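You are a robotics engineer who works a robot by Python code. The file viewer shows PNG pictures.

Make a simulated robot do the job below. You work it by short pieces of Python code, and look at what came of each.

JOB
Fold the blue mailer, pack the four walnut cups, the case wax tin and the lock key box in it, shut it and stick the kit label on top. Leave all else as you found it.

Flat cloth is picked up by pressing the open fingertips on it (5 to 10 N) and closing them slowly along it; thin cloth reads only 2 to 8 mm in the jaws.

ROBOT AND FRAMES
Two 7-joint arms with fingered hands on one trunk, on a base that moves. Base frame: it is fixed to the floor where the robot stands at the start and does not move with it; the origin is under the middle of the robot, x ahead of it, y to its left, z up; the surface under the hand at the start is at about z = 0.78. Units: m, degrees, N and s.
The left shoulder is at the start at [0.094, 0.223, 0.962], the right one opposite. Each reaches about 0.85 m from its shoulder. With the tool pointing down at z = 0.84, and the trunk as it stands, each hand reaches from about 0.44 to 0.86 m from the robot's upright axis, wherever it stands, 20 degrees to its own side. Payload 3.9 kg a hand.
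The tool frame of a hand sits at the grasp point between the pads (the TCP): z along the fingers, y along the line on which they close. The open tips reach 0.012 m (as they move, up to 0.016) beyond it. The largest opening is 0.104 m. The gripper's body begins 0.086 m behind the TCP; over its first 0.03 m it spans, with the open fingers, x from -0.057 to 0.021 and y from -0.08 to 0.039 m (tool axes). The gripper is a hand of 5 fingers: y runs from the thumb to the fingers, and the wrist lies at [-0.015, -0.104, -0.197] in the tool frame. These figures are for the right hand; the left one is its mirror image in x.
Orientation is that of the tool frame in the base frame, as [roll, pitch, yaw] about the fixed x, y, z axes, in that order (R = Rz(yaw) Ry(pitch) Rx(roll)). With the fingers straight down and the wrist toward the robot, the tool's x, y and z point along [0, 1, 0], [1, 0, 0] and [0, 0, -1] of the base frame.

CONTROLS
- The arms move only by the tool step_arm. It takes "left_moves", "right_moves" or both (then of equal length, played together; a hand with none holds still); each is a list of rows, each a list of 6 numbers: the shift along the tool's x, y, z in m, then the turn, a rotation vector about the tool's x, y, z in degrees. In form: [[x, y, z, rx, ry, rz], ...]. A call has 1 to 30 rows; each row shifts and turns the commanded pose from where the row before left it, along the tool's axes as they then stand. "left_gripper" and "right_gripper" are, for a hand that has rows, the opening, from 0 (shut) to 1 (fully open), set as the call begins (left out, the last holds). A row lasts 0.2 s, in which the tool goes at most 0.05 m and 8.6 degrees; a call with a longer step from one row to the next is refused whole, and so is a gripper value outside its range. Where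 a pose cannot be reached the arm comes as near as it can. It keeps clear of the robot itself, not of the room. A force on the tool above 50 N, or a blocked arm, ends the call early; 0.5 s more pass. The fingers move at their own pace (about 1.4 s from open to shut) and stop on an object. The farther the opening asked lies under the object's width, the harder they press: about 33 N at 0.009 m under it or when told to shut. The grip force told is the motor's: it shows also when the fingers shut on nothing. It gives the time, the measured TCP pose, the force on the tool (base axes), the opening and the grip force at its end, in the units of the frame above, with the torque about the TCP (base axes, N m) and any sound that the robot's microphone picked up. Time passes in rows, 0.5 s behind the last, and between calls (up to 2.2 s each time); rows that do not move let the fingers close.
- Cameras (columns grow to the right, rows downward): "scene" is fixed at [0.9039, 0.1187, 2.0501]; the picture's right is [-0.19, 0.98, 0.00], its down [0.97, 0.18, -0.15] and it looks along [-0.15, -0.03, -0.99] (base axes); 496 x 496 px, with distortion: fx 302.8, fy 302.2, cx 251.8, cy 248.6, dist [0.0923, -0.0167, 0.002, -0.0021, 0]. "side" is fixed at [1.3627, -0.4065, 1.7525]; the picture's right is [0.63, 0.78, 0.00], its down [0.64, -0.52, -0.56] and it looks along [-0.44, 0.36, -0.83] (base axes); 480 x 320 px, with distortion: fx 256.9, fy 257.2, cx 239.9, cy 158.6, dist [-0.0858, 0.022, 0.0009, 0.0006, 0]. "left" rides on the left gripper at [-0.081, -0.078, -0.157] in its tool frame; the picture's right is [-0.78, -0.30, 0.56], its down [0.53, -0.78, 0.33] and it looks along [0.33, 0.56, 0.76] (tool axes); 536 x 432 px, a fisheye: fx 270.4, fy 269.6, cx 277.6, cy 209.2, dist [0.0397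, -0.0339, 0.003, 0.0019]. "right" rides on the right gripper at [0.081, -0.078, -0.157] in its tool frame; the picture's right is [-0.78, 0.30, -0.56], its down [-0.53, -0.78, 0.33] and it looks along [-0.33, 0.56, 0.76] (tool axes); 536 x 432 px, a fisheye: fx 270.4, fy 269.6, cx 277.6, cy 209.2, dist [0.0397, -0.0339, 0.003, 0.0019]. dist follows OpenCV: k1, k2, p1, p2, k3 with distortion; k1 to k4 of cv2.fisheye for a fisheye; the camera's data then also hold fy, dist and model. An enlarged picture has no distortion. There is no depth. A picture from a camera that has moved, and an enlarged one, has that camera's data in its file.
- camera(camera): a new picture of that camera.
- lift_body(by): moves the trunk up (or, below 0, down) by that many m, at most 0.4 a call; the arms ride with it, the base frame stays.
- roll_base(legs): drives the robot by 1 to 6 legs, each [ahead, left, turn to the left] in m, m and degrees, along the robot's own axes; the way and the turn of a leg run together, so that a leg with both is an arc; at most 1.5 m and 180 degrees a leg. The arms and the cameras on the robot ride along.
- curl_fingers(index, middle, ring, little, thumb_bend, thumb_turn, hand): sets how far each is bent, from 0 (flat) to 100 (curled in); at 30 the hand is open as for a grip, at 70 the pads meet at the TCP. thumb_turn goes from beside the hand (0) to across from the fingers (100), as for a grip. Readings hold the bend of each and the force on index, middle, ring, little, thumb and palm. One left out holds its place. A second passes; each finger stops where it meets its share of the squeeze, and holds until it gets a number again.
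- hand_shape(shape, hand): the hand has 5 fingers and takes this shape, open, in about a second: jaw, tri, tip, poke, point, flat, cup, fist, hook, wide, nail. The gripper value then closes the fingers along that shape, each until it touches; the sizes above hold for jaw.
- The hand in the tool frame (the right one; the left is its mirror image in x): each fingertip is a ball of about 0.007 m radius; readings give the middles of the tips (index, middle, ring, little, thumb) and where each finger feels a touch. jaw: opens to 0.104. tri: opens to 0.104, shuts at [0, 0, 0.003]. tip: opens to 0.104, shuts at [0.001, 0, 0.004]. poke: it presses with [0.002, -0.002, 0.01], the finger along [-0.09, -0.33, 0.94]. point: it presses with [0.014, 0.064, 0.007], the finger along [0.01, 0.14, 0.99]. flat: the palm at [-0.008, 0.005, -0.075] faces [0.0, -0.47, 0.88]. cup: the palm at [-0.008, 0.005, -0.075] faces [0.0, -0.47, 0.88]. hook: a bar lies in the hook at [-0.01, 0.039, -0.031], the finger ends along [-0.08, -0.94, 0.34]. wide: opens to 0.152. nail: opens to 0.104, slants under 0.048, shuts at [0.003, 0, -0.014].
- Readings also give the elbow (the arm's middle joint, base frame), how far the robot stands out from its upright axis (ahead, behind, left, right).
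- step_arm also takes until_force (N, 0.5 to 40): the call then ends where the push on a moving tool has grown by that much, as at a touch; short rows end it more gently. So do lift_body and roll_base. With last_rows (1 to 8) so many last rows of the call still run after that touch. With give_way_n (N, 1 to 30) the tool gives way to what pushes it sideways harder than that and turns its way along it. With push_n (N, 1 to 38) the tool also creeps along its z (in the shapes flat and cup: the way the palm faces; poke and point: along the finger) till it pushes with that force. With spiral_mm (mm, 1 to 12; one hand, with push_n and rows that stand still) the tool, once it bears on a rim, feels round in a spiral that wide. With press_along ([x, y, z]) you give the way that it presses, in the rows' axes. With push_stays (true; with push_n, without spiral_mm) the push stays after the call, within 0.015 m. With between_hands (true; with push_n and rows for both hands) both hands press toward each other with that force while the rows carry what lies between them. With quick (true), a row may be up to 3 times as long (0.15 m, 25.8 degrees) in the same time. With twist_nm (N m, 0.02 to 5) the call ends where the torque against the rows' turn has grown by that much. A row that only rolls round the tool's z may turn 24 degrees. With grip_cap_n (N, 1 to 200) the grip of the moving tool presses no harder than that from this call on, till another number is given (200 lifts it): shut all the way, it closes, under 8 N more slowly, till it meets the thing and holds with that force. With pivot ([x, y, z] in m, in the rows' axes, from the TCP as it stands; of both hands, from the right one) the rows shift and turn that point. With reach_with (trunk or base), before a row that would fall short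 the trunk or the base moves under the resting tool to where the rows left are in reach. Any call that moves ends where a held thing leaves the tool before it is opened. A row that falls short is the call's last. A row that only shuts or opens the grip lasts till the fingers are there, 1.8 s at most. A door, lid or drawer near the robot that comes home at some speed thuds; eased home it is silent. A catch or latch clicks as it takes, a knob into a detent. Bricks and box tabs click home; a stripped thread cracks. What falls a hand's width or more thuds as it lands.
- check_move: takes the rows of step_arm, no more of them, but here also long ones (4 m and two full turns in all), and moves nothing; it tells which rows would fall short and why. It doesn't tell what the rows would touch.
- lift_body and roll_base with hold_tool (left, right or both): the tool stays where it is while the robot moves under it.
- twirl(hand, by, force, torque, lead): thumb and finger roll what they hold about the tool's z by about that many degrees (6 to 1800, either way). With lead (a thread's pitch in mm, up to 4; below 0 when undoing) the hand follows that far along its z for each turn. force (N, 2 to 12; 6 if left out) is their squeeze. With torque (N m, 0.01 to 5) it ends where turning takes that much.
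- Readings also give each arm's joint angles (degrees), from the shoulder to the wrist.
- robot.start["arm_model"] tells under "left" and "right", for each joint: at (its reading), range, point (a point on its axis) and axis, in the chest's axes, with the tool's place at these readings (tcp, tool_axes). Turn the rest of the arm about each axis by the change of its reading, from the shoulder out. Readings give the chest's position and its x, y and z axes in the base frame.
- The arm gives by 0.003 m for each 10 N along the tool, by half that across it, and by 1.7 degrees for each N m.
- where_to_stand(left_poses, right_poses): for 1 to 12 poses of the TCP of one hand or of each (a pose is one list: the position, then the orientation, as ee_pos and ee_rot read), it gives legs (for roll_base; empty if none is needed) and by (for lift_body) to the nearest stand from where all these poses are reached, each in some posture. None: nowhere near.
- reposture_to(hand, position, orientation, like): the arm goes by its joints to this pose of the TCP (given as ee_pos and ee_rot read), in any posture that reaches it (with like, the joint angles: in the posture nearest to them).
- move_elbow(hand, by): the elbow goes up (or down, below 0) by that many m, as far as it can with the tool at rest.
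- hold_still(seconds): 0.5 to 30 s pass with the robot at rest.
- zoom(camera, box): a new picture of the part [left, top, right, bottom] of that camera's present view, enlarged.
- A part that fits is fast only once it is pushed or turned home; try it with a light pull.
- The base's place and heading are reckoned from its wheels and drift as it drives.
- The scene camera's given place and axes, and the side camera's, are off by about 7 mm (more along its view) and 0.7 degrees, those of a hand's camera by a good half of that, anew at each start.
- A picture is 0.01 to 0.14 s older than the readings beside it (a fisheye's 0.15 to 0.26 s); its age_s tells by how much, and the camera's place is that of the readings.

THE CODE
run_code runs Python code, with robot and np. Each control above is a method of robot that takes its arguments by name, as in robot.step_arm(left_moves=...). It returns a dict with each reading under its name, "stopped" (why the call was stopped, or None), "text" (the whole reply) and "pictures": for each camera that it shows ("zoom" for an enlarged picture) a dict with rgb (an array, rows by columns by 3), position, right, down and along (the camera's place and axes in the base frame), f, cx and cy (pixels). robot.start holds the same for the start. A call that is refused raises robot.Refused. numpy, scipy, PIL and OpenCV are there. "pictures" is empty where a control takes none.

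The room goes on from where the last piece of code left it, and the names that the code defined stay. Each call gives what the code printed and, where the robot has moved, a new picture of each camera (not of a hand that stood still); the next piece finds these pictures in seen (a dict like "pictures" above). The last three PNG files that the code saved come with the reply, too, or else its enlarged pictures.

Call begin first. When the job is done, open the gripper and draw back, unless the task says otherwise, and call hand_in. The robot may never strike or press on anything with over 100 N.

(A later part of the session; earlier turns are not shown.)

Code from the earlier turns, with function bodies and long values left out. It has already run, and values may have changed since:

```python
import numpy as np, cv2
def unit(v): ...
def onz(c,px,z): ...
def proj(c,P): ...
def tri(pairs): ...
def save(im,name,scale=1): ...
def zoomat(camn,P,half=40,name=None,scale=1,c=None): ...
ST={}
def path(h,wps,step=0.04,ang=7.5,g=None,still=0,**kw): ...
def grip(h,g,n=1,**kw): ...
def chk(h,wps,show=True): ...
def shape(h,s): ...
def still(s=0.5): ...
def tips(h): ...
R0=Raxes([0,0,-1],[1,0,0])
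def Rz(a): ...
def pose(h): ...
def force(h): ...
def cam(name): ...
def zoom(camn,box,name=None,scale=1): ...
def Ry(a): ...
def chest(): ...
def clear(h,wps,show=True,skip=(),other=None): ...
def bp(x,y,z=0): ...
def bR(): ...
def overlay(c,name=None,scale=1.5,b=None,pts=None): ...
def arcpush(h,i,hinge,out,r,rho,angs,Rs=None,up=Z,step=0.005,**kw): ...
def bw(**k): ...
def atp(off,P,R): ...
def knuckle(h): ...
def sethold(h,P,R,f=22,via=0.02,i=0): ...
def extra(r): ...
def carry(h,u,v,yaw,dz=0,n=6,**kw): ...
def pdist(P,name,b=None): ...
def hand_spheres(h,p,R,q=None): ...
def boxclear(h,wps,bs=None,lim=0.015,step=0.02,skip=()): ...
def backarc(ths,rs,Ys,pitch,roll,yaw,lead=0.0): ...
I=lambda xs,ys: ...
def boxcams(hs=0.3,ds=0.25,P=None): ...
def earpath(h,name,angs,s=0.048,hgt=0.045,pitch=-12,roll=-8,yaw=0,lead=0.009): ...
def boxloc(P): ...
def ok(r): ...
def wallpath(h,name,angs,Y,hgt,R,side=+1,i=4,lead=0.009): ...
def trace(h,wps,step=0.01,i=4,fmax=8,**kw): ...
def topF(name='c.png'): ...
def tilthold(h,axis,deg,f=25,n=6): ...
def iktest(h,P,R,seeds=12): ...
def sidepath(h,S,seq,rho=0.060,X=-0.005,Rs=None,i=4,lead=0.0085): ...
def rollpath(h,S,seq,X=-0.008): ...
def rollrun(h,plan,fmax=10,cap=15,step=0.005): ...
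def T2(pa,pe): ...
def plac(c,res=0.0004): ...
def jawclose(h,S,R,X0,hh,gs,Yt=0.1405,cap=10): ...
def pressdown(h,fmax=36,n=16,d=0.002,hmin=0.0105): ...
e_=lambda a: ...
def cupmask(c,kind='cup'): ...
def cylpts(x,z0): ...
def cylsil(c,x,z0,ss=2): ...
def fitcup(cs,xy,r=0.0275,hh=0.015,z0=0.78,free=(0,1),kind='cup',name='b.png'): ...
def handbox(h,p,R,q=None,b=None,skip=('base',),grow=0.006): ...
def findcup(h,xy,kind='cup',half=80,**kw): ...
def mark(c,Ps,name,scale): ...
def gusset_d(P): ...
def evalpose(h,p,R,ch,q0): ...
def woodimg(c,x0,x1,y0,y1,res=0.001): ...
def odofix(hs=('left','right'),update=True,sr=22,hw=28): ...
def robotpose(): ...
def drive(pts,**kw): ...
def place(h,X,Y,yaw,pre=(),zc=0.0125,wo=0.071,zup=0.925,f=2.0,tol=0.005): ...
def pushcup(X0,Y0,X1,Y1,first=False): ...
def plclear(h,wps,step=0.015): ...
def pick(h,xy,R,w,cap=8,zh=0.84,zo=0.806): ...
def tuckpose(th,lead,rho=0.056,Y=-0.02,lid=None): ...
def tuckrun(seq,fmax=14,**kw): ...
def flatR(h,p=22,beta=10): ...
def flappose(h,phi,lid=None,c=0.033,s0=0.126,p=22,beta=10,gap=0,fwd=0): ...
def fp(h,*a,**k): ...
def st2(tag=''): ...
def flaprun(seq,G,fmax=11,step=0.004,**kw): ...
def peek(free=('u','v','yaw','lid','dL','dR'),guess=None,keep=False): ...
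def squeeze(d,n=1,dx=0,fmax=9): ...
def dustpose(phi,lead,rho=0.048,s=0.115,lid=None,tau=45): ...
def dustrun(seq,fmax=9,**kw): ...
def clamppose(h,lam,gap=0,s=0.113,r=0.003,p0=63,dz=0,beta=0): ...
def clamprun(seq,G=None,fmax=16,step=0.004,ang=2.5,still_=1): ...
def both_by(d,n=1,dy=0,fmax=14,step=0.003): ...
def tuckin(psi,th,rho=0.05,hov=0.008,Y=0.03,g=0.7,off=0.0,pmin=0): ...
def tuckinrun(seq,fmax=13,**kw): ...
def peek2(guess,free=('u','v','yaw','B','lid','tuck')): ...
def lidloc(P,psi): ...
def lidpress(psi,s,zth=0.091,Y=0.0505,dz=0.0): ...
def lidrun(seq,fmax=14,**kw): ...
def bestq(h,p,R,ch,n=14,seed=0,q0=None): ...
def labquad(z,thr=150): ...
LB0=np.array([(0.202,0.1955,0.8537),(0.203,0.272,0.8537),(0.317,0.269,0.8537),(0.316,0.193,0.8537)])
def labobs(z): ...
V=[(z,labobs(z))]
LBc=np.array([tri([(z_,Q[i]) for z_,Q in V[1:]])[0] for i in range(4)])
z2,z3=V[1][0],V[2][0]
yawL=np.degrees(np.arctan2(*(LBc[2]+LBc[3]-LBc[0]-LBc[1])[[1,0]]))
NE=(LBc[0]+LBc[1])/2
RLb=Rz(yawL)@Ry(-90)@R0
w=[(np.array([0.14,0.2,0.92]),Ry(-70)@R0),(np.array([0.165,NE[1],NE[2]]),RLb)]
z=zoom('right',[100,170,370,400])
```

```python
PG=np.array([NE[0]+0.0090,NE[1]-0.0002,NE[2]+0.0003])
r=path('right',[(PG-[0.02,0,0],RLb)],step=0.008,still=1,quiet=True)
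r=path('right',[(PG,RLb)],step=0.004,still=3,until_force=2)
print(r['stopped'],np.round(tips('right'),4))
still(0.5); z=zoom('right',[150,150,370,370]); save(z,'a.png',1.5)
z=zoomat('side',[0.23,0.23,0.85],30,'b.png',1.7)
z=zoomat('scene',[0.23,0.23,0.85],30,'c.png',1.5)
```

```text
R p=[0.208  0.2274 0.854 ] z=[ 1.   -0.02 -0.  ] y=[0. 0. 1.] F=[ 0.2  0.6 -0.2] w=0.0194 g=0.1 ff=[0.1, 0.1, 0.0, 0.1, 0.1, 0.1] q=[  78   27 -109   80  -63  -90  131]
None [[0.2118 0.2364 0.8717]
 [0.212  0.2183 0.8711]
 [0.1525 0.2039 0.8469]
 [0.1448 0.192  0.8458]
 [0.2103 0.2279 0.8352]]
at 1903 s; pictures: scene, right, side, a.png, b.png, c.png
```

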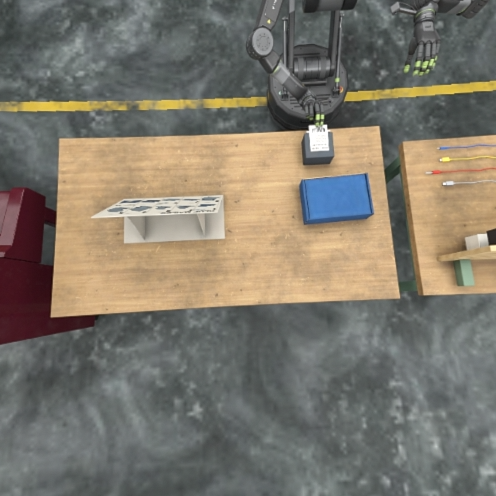

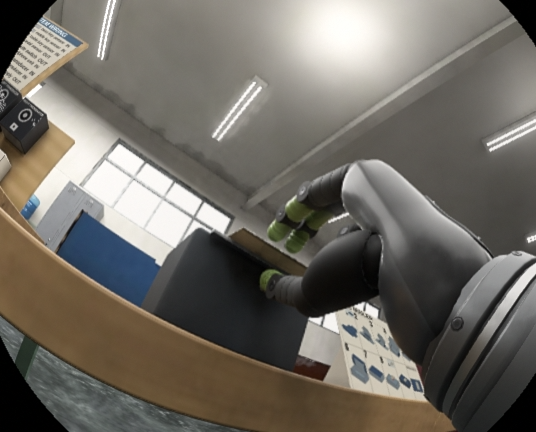

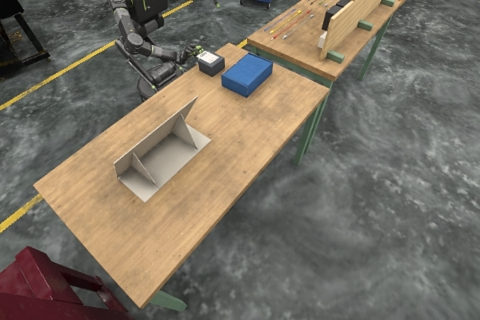

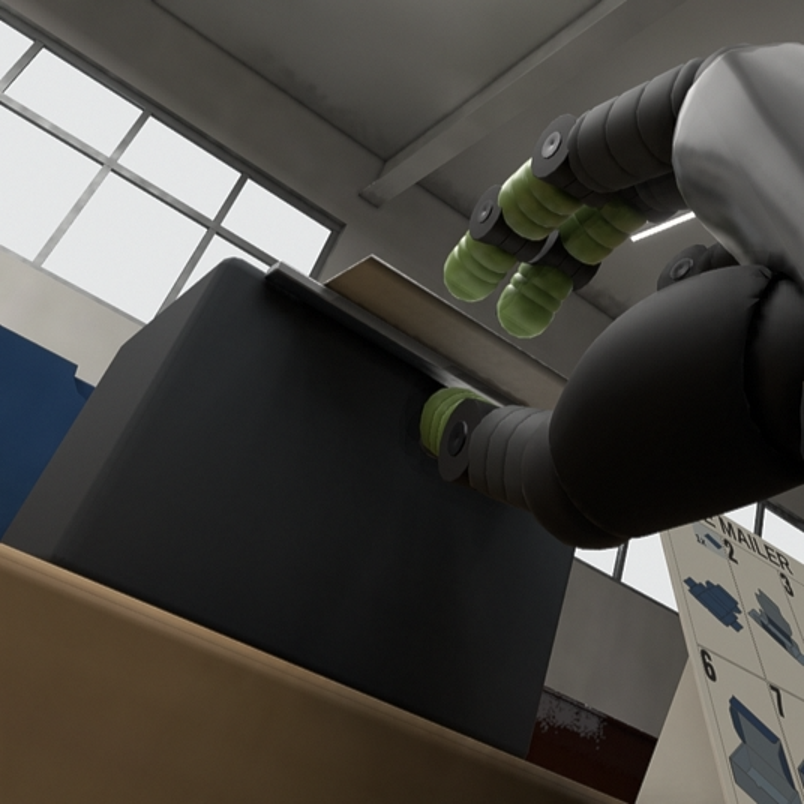

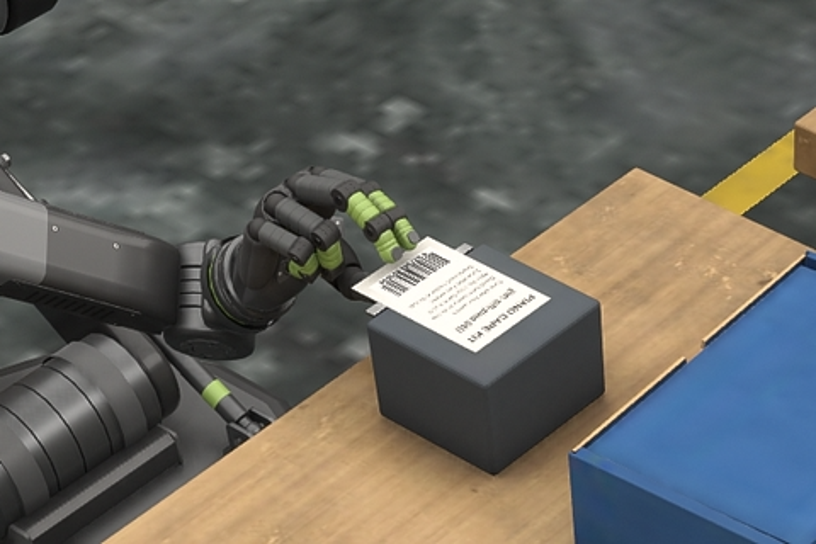

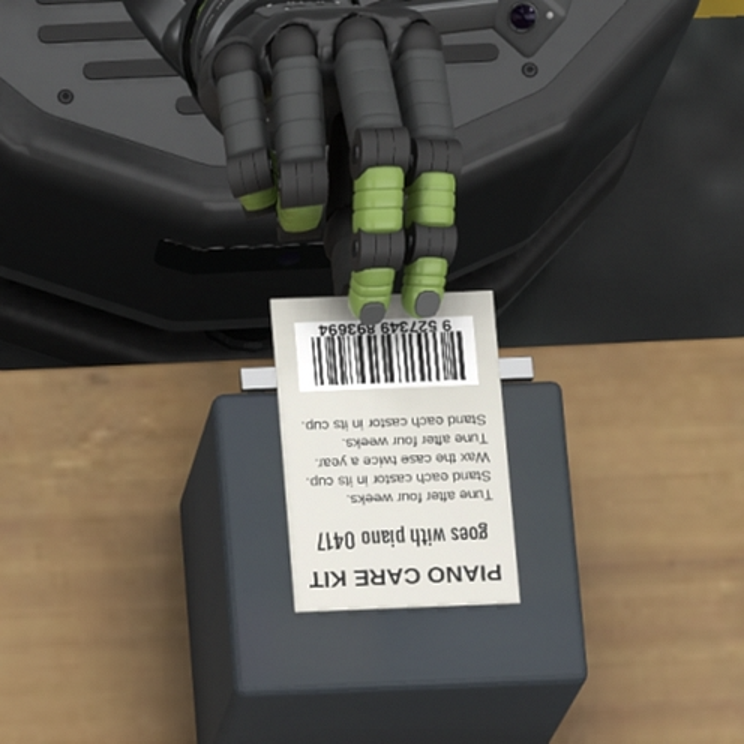

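```python
r=path('right',[(PG+[0.001,0,0.0003],RLb)],step=0.002,still=2,quiet=True)
for g in (0.1,0.05):
    r=grip('right',g,2,grip_cap_n=8); print(ST['right_finger forces'])
r=grip('right',0.0,5,grip_cap_n=8); print(ST['right_fingertips'],ST['right_finger forces'],ST.get('right_touch'))
still(0.5); print(force('right'))
z=zoom('right',[150,150,370,370]); save(z,'a.png',1.5)
z=zoomat('side',[0.23,0.23,0.85],30,'b.png',1.7)
z=zoomat('scene',[0.23,0.23,0.85],30,'c.png',1.5)
```

```text
R p=[0.2109 0.2302 0.8565] z=[ 1.   -0.02  0.  ] y=[-0.  0.  1.] F=[-0.7 -1.1  0.9] w=0.0117 g=0.0 ff=[0.0, 0.1, 0.0, 0.0, 0.0, 0.0] q=[  78   26 -109   79  -63  -90  131]
[0.0, 0.1, 0.0, 0.0, 0.0, 0.0]
R p=[0.2109 0.2302 0.8565] z=[ 1.   -0.02  0.  ] y=[-0.  0.  1.] F=[0.2 0.6 1.1] w=0.0063 g=0.1 ff=[0.0, 0.0, 0.0, 0.1, 0.0, 0.1] q=[  78   26 -109   79  -63  -90  131]
[0.0, 0.0, 0.0, 0.1, 0.0, 0.1]
R p=[0.211  0.2303 0.8565] z=[ 1.   -0.02  0.  ] y=[-0.  0.  1.] F=[0.9 0.9 0.5] w=0.0000 g=7.8 ff=[2.1, 4.0, 0.1, 0.0, 6.1, 0.1] q=[  78   26 -109   79  -63  -90  131]
[[0.0081, 0.0046, 0.004], [-0.0092, 0.0053, 0.0043], [-0.0244, -0.006, -0.0655], [-0.0373, -0.0072, -0.0697], [0.0004, -0.0064, 0.0018]] [2.1, 4.0, 0.1, 0.0, 6.1, 0.1] [[0.0083, 0.0, 0.0043], [-0.0086, 0.0001, 0.0036], None, None, [0.0002, -0.0014, 0.002]]
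[ 0.6404  0.5743 -0.2   ]
at 1909 s; pictures: scene, right, side, a.png, b.png, c.png
```

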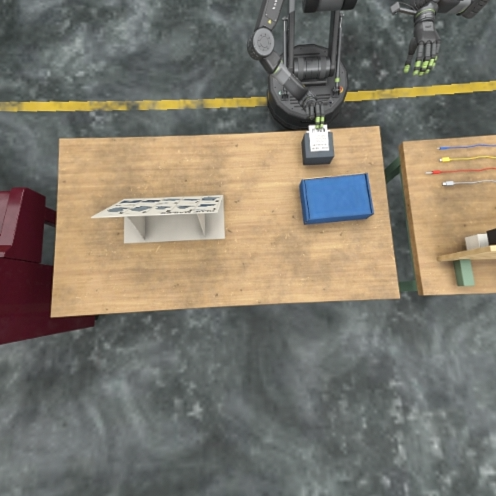

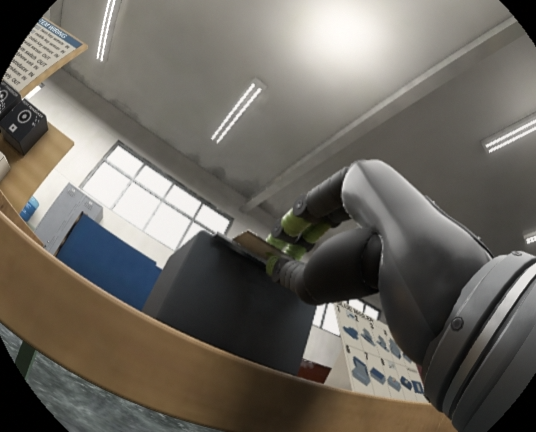

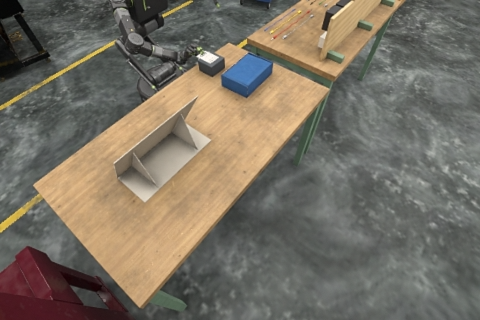

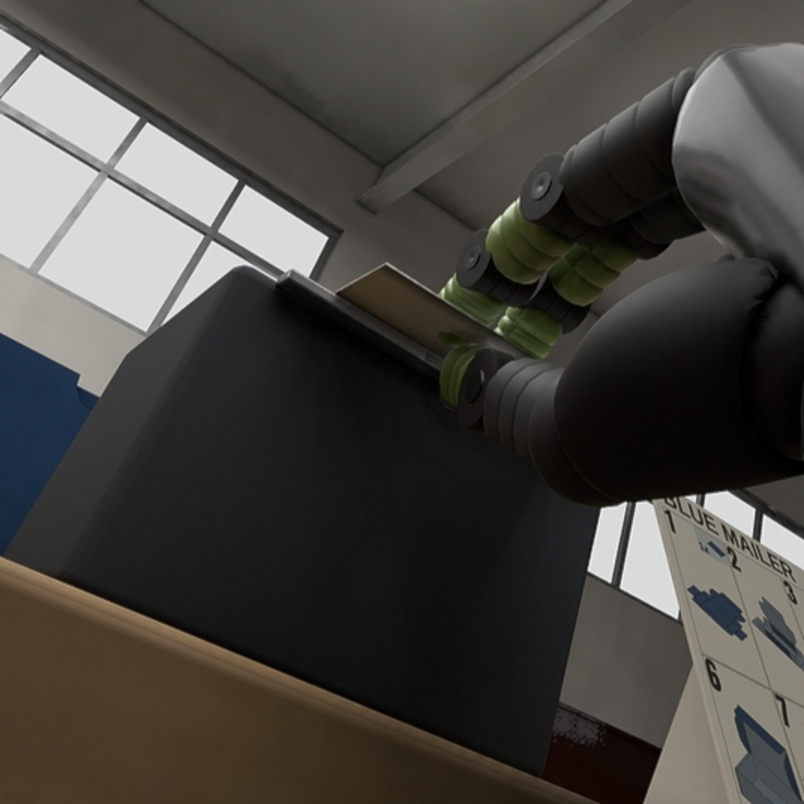

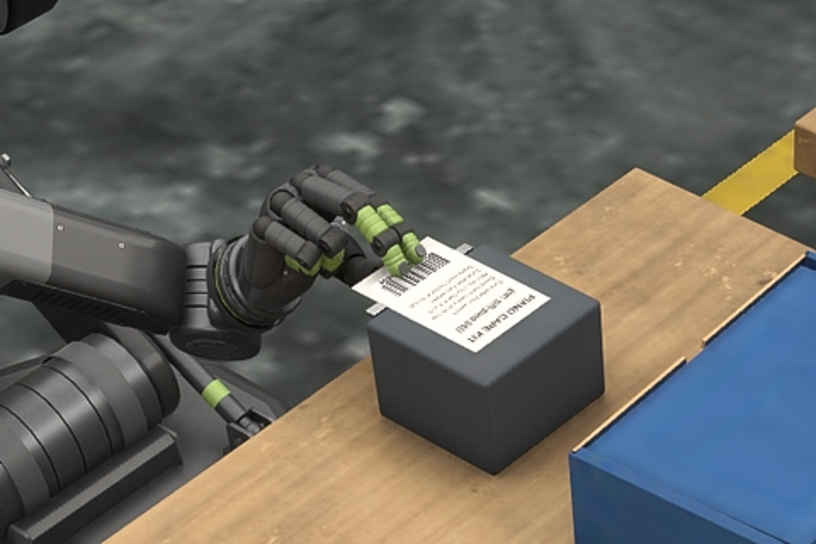

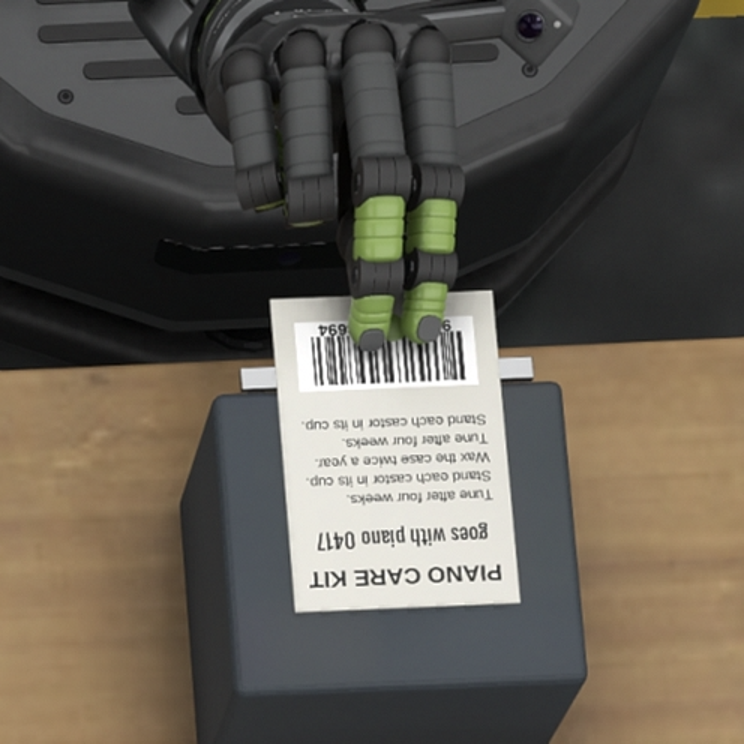

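```python
p0,_=pose('right'); dL=Rz(yawL)@np.array([-1,0,0.])
for d in (0.002,0.004,0.007,0.010,0.014):
    r=path('right',[(p0+dL*d+[0,0,0.1*d],RLb)],step=0.002,still=2,quiet=True); F=force('right')
    print(d,(pose('right')[0]-p0).round(4),F.round(1),ST['right_finger forces'],r['stopped'],[l for l in r['text'].split('\n') if 'sound' in l.lower() or 'heard' in l.lower()])
    if np.linalg.norm(F)>6: break
still(0.5)
z=zoom('right',[150,150,370,370]); save(z,'a.png',1.5)
z=zoomat('side',[0.23,0.23,0.85],30,'b.png',1.7)
z=zoomat('scene',[0.23,0.23,0.85],30,'c.png',1.5)
```

```text
0.002 [-0.0002  0.     -0.0006] [ 3.8 -0.1  0. ] [1.7, 3.8, 0.1, 0.0, 5.2, 0.0] None []
0.004 [-0.0052 -0.001   0.0013] [-1.  -0.3  0.8] [2.2, 4.0, 0.0, 0.1, 5.9, 0.1] None []
0.007 [-0.0069  0.002   0.0009] [-0.7  0.2  0.4] [2.2, 4.1, 0.1, 0.1, 5.9, 0.0] None []
0.01 [-0.0104 -0.0007  0.0004] [-0.3 -0.3  0.3] [2.2, 5.0, 0.1, 0.1, 6.7, 0.1] None []
0.014 [-0.0132  0.0002 -0.0002] [-0.7 -0.9  0.6] [2.3, 4.9, 0.0, 0.0, 6.8, 0.0] None []
at 1914 s; pictures: scene, right, side, a.png, b.png, c.png
```

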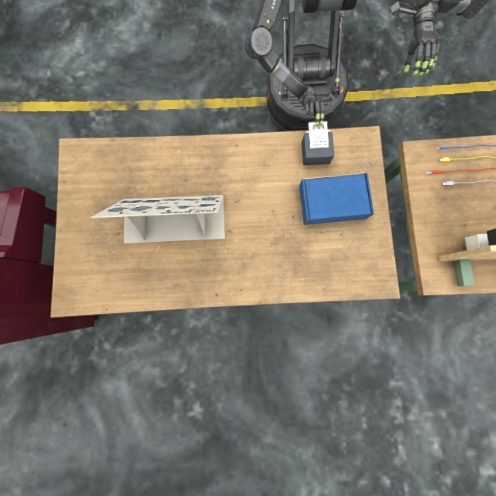

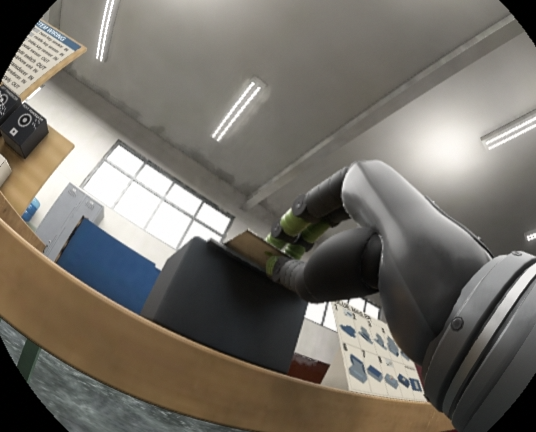

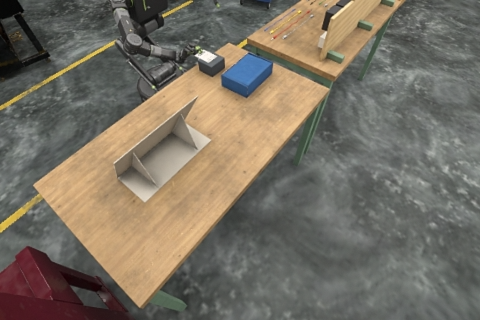

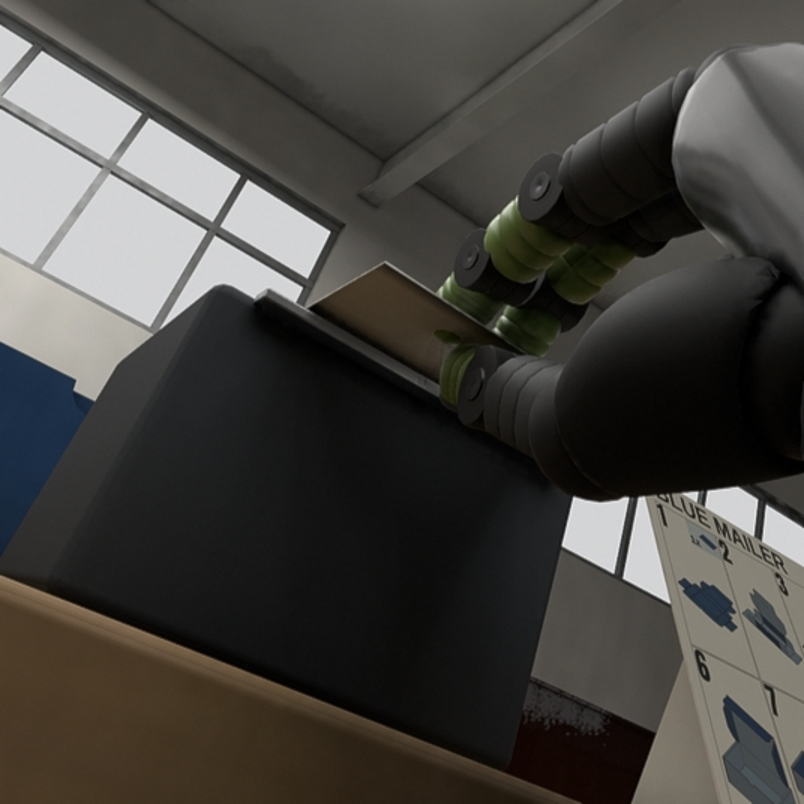

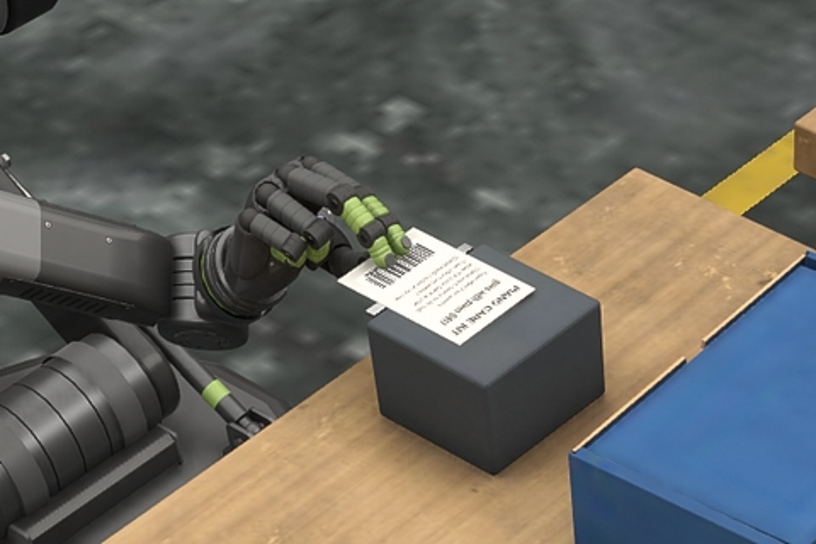

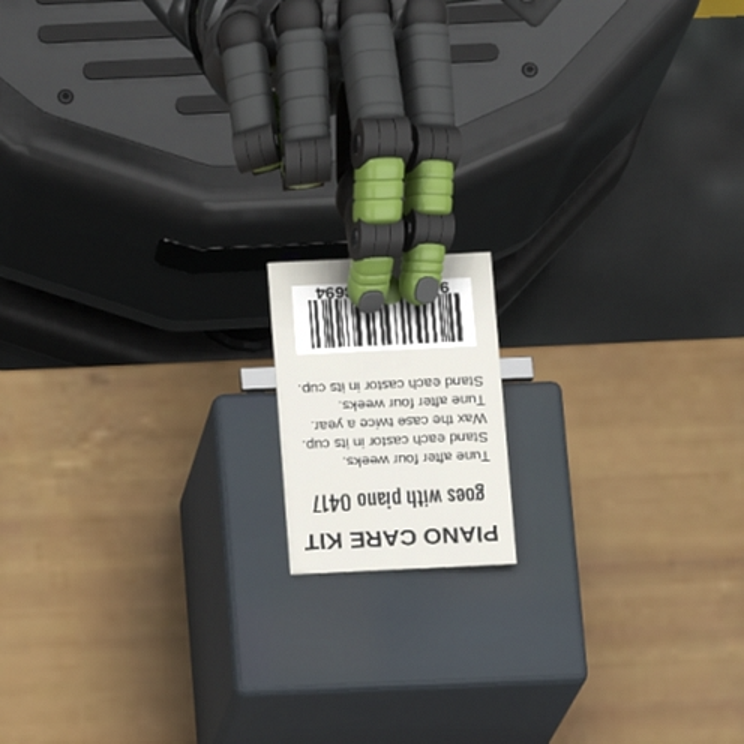

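```python
p1,_=pose('right')
r=path('right',[(p1+[0,0,0.025],RLb)],step=0.004,still=3)
print(ST['right_fingertips'],ST['right_finger forces'])
still(0.5)
z=zoom('right',[120,150,370,370]); save(z,'a.png',1.5)
z=zoomat('side',[0.24,0.23,0.87],30,'b.png',1.7)
z=zoomat('scene',[0.24,0.23,0.87],30,'c.png',1.5)
```

```text
R p=[0.1962 0.231  0.8823] z=[ 1.   -0.03  0.  ] y=[-0.  0.  1.] F=[-0.1 -0.7 -0.9] w=0.0000 g=8.8 ff=[2.8, 4.2, 0.1, 0.1, 6.9, 0.0] q=[  80   29 -109   87  -62  -90  126]
[[0.0091, 0.0048, 0.0043], [-0.0083, 0.0045, 0.0033], [-0.0259, -0.0041, -0.0657], [-0.0377, -0.0053, -0.0696], [-0.0006, -0.0073, 0.0031]] [2.8, 4.2, 0.1, 0.1, 6.9, 0.0]
at 1917 s; pictures: scene, right, side, a.png, b.png, c.png
```

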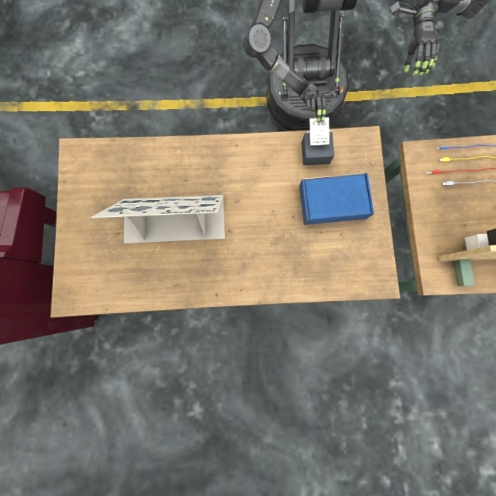

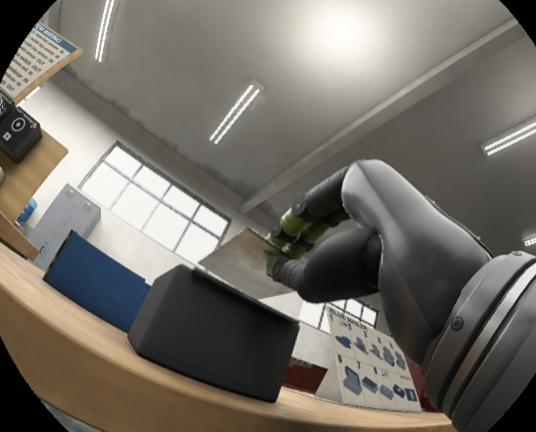

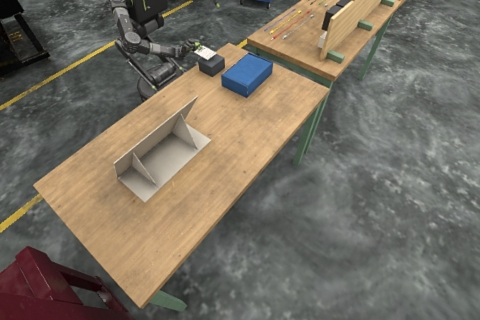

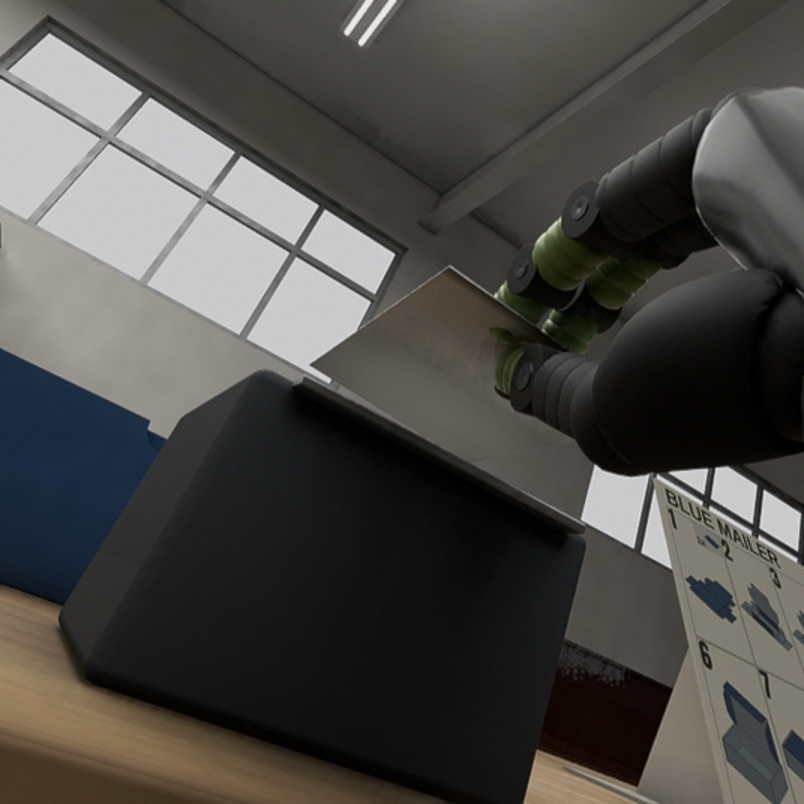

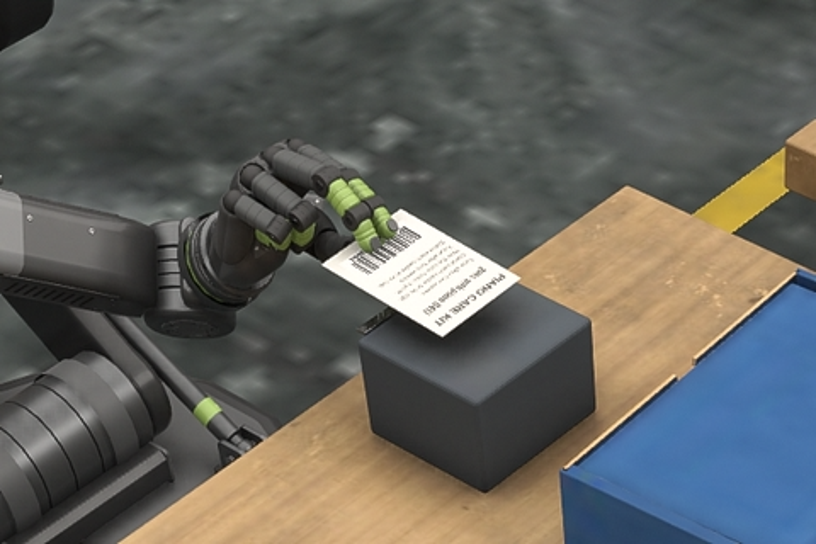

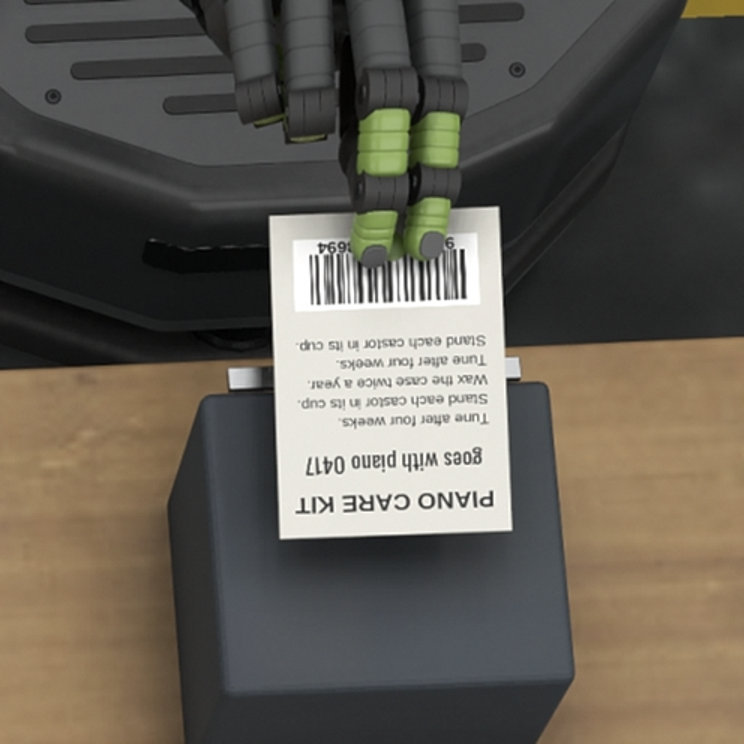

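```python
w=[(np.array([0.19,0.231,0.94]),RLb),(np.array([0.20,0.231,1.0]),Ry(-58)@R0)]
clear('right',w); r=path('right',w,step=0.012,ang=3,still=2)
print(ST['right_finger forces'])
r=shape('left','poke'); print(ST['left_fingertips'])
pc,Rc=chest(); rp=robotpose(); offc=Rz(-rp[2])@(pc-[rp[0],rp[1],0]); Rc0=Rz(-rp[2])@Rc
def chat(u,v,hd,dz=0): return (np.array([u,v,dz])+Rz(hd)@offc,Rz(hd)@Rc0)
PR=bp(-0.032,-0.019,0.078+0.042); RR=bR()@Ry(-55)@R0
for yw,pt in ((-75,10),(-90,15)):
  RLp=bR()@Rz(yw)@Ry(-pt)@R0; PLp=bp(0.047,-0.019,0.088)-RLp@np.array([-0.002,-0.002,0.01])
  for st in ((-0.08,0.30,0),(-0.06,0.30,0),(-0.12,0.36,-15),(-0.12,0.40,-25),(-0.10,0.33,-15)):
    ch=chat(*st); a=bestq('right',PR,RR,ch,n=5); b=bestq('left',PLp,RLp,ch,n=5,q0=[91,16,-65,46,97,-76,-60])
    print(yw,st,None if a is None else (round(a[0]),a[1].round()),None if b is None else (round(b[0]),b[1].round()))
```

```text
right clear {'disp': (0.012, 'tip')} ik err 0.000 0.0 [102.  40. -96. 112.  -8. -71.  97.]
R p=[0.2019 0.2293 1.    ] z=[ 0.85  0.   -0.53] y=[ 0.53 -0.    0.85] F=[-0.6  0.9  1.1] w=0.0000 g=8.1 ff=[2.6, 4.1, 0.1, 0.0, 6.8, 0.0] q=[102  40 -96 112  -8 -71  98]
[2.6, 4.1, 0.1, 0.0, 6.8, 0.0]
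[[-0.0026, 0.0027, 0.0034], [0.0089, -0.0026, -0.044], [0.0253, -0.0074, -0.0489], [0.0391, -0.0079, -0.0563], [-0.0113, 0.0007, -0.0391]]
-75 (-0.08, 0.3, 0) (24, array([ 72.,  27., -82., 120., -26., -87.,  82.])) (38, array([ 98.,  15., -80.,  56., 110., -57., -39.]))
-75 (-0.06, 0.3, 0) (20, array([ 71.,  27., -83., 124., -27., -91.,  82.])) (41, array([ 98.,  18., -81.,  64., 109., -55., -34.]))
-75 (-0.12, 0.36, -15) (40, array([  97.,   17., -106.,  104.,  -15.,  -73.,  107.])) (50, array([ 98.,  27., -80.,  58., 108., -55., -34.]))
-75 (-0.12, 0.4, -25) (35, array([ 89.,  12., -97.,  97., -19., -60., 100.])) (61, array([ 98.,  39., -81.,  68., 103., -52., -25.]))
-75 (-0.1, 0.33, -15) (38, array([ 74.,  15., -82., 106., -24., -71.,  83.])) (57, array([ 97.,  34., -80.,  69., 106., -54., -30.]))
-90 (-0.08, 0.3, 0) (24, array([ 72.,  27., -82., 120., -26., -87.,  82.])) (32, array([ 95.,   9., -71.,  40., 118., -71., -64.]))
-90 (-0.06, 0.3, 0) (20, array([ 71.,  27., -83., 124., -27., -91.,  82.])) (36, array([ 94.,  13., -72.,  51., 117., -67., -59.]))
-90 (-0.12, 0.36, -15) (40, array([  97.,   17., -106.,  104.,  -15.,  -73.,  107.])) (42, array([ 91.,  21., -62.,  44., 108., -70., -58.]))
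-90 (-0.12, 0.4, -25) (35, array([ 89.,  12., -97.,  97., -19., -60., 100.])) (50, array([ 88.,  34., -62.,  57., 107., -65., -49.]))
-90 (-0.1, 0.33, -15) (38, array([ 74.,  15., -82., 106., -24., -71.,  83.])) (48, array([ 92.,  30., -70.,  57., 116., -65., -55.]))
at 1922 s; pictures: scene, right, left, side
```

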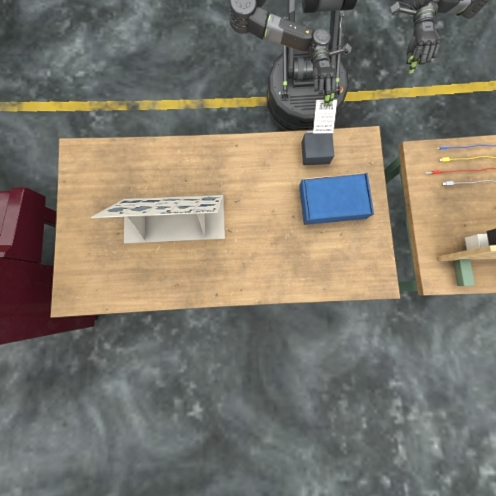

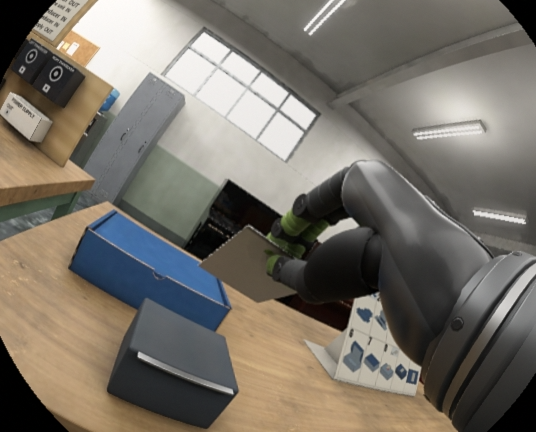

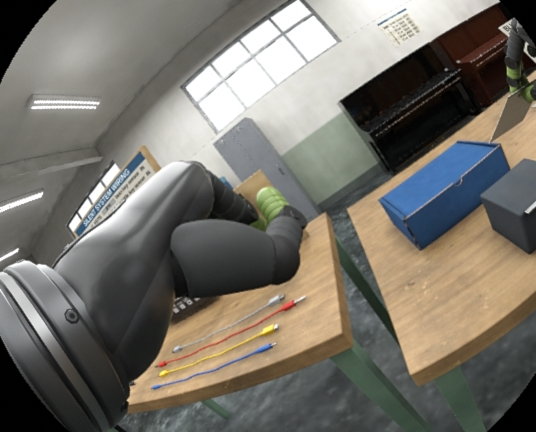

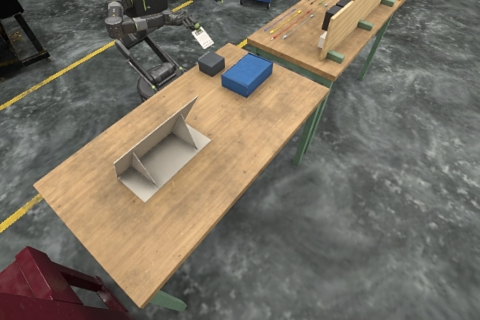

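```python
drive([(-0.10,0.33,-15)]); still(0.6); print(odofix()); print(robotpose())
print(ST['right_finger forces'])
for h in ('left','right'): print(h,pose(h)[0],ST[h+'_joint angles'])
cs=boxcams(0.28,0.18); overlay(cs[0],'a.png',1.6); overlay(cam('right'),'b.png',1.6); overlay(cam('left'),'c.png',1.6)
```

```text
stopped None [ -0.1128   0.2795 -15.478 ]
left 115 matches [-0.001  0.007]
right 174 matches [0.003 0.004]
odo shift [0.0011 0.0053] at [0.6952 0.0987] turn 0.62 rms 0.5
[0.0011 0.0053 0.6205]
[ -0.1135   0.276  -14.8576]
[2.8, 4.0, 0.1, 0.1, 6.8, 0.0]
left [0.4991 0.2979 1.0283] [82.4, 51.8, -56.2, 127.2, 19.0, -73.0, 64.1]
right [ 0.4971 -0.0133  1.    ] [102.5, 40.4, -96.3, 111.6, -7.8, -71.1, 97.6]
at 1925 s; pictures: scene, right, left, side, a.png, b.png, c.png
```

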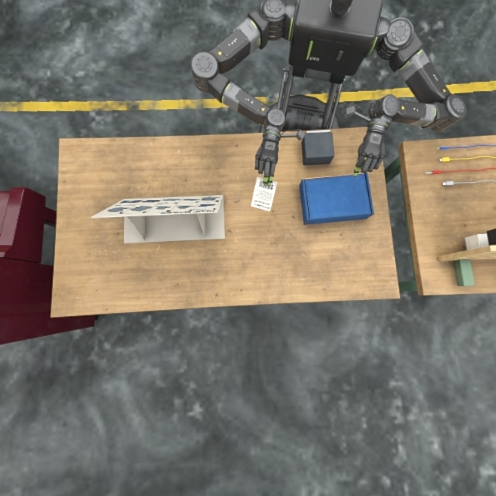

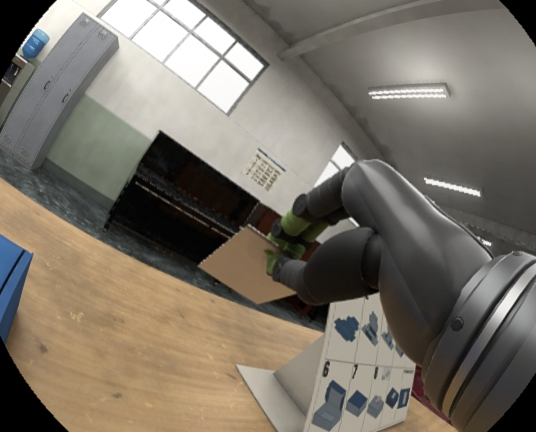

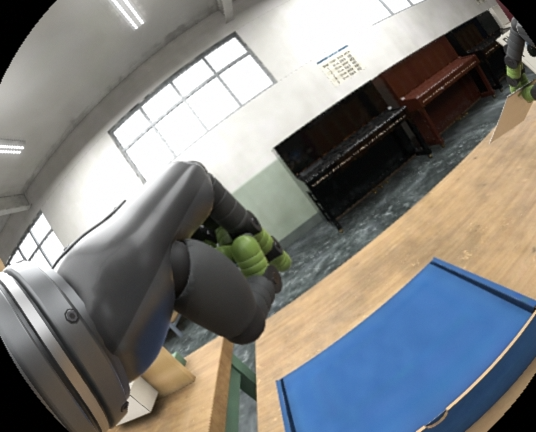

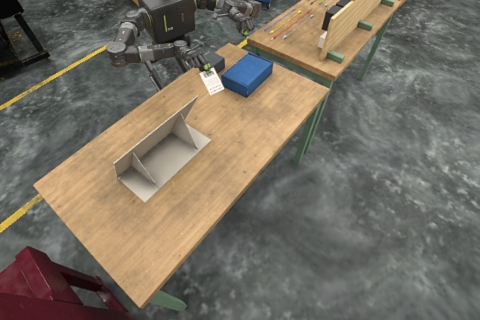

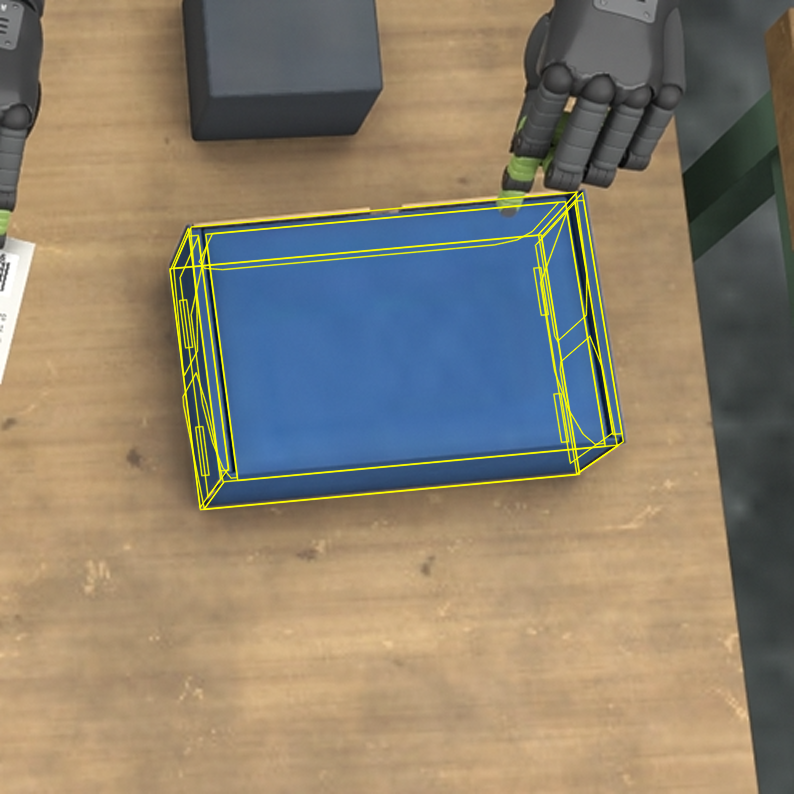

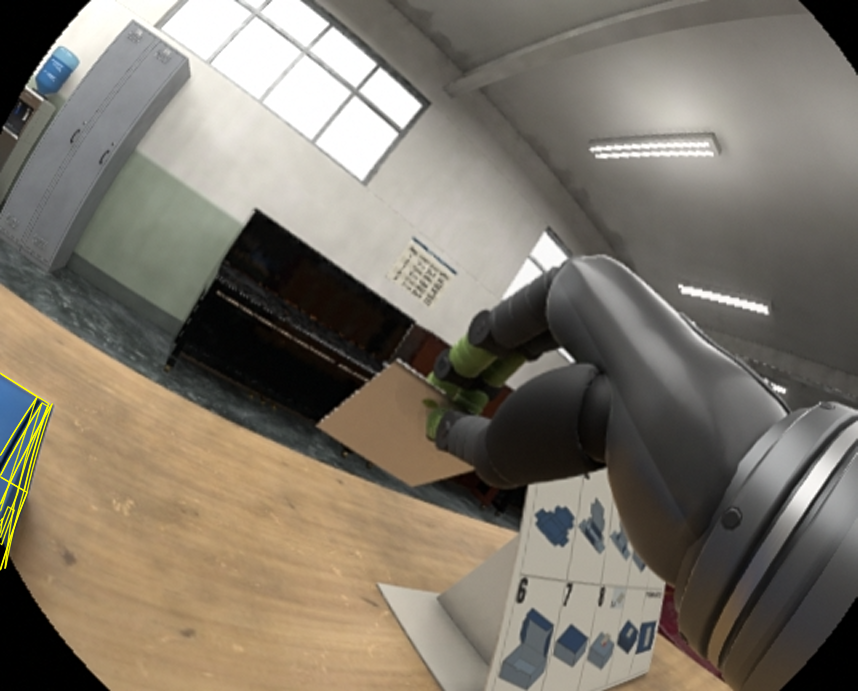

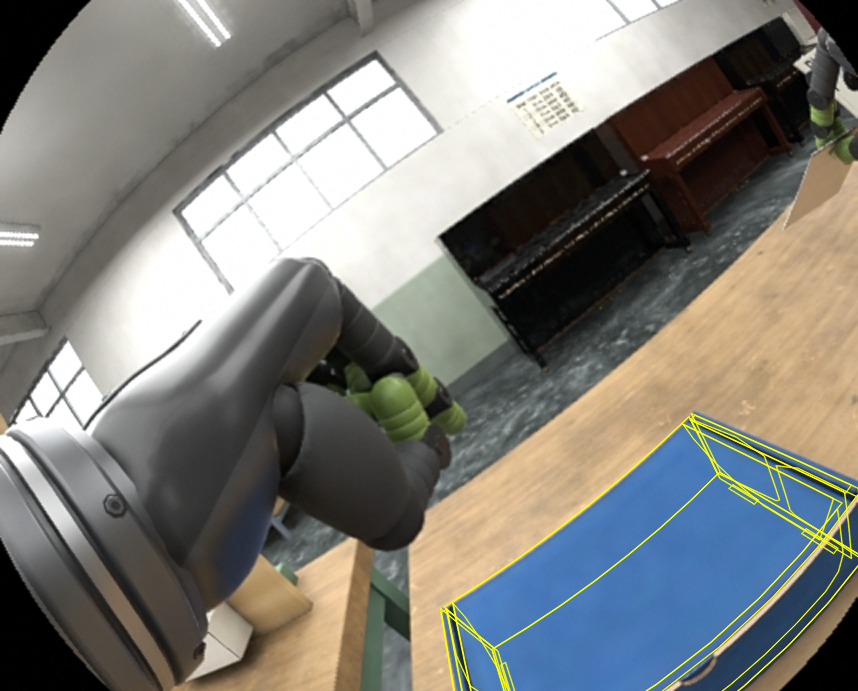

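```python
RLp=bR()@Rz(-75)@Ry(-10)@R0
wl=[(np.array([0.56,0.36,1.02]),Rz(-50)@Ry(-25)@R0),(bp(0.06,0.07,0.17),RLp)]
clear('left',wl); r=path('left',wl,step=0.025,ang=5)
RR=bR()@Ry(-56)@R0
wr=[(bp(-0.025,-0.10,0.20),RR),(bp(-0.02,-0.019,0.175),RR)]
if clear('right',wr)>0.015:
    r=path('right',wr,step=0.015,ang=3,still=3)
still(0.5)
ZS=zoomat('scene',bp(0.02,-0.019,0.13),36,'a.png',1.6); ZD=zoomat('side',bp(0.02,-0.019,0.13),34,'b.png',1.8)
ZL=cam('left'); overlay(ZL,'c.png',1.5)
```

```text
left clear {} ik err 0.000 0.0 [ 95.  43. -60.  63. 105. -75. -41.]
L p=[0.5759 0.3547 0.9523] z=[ 0.04 -0.17 -0.98] y=[ 0.28 -0.94  0.17] F=[-0.2 -0.2  0.4] w=0.0000 g=0.1 ff=[0.0, 0.0, 0.1, 0.0, 0.1, 0.1] q=[ 94  44 -58  64 104 -76 -40]
right clear {} ik err 0.000 0.0 [ 98.   5. -97.  99.  -9. -77.  98.]
R p=[0.5019 0.2622 0.9563] z=[ 0.83  0.02 -0.56] y=[0.56 0.02 0.83] F=[-0.9 -0.8 -0.3] w=0.0000 g=8.2 ff=[3.4, 3.5, 0.0, 0.1, 6.8, 0.0] q=[ 97   6 -97  99  -9 -78  97]
at 1934 s; pictures: scene, right, left, side, a.png, b.png, c.png
```

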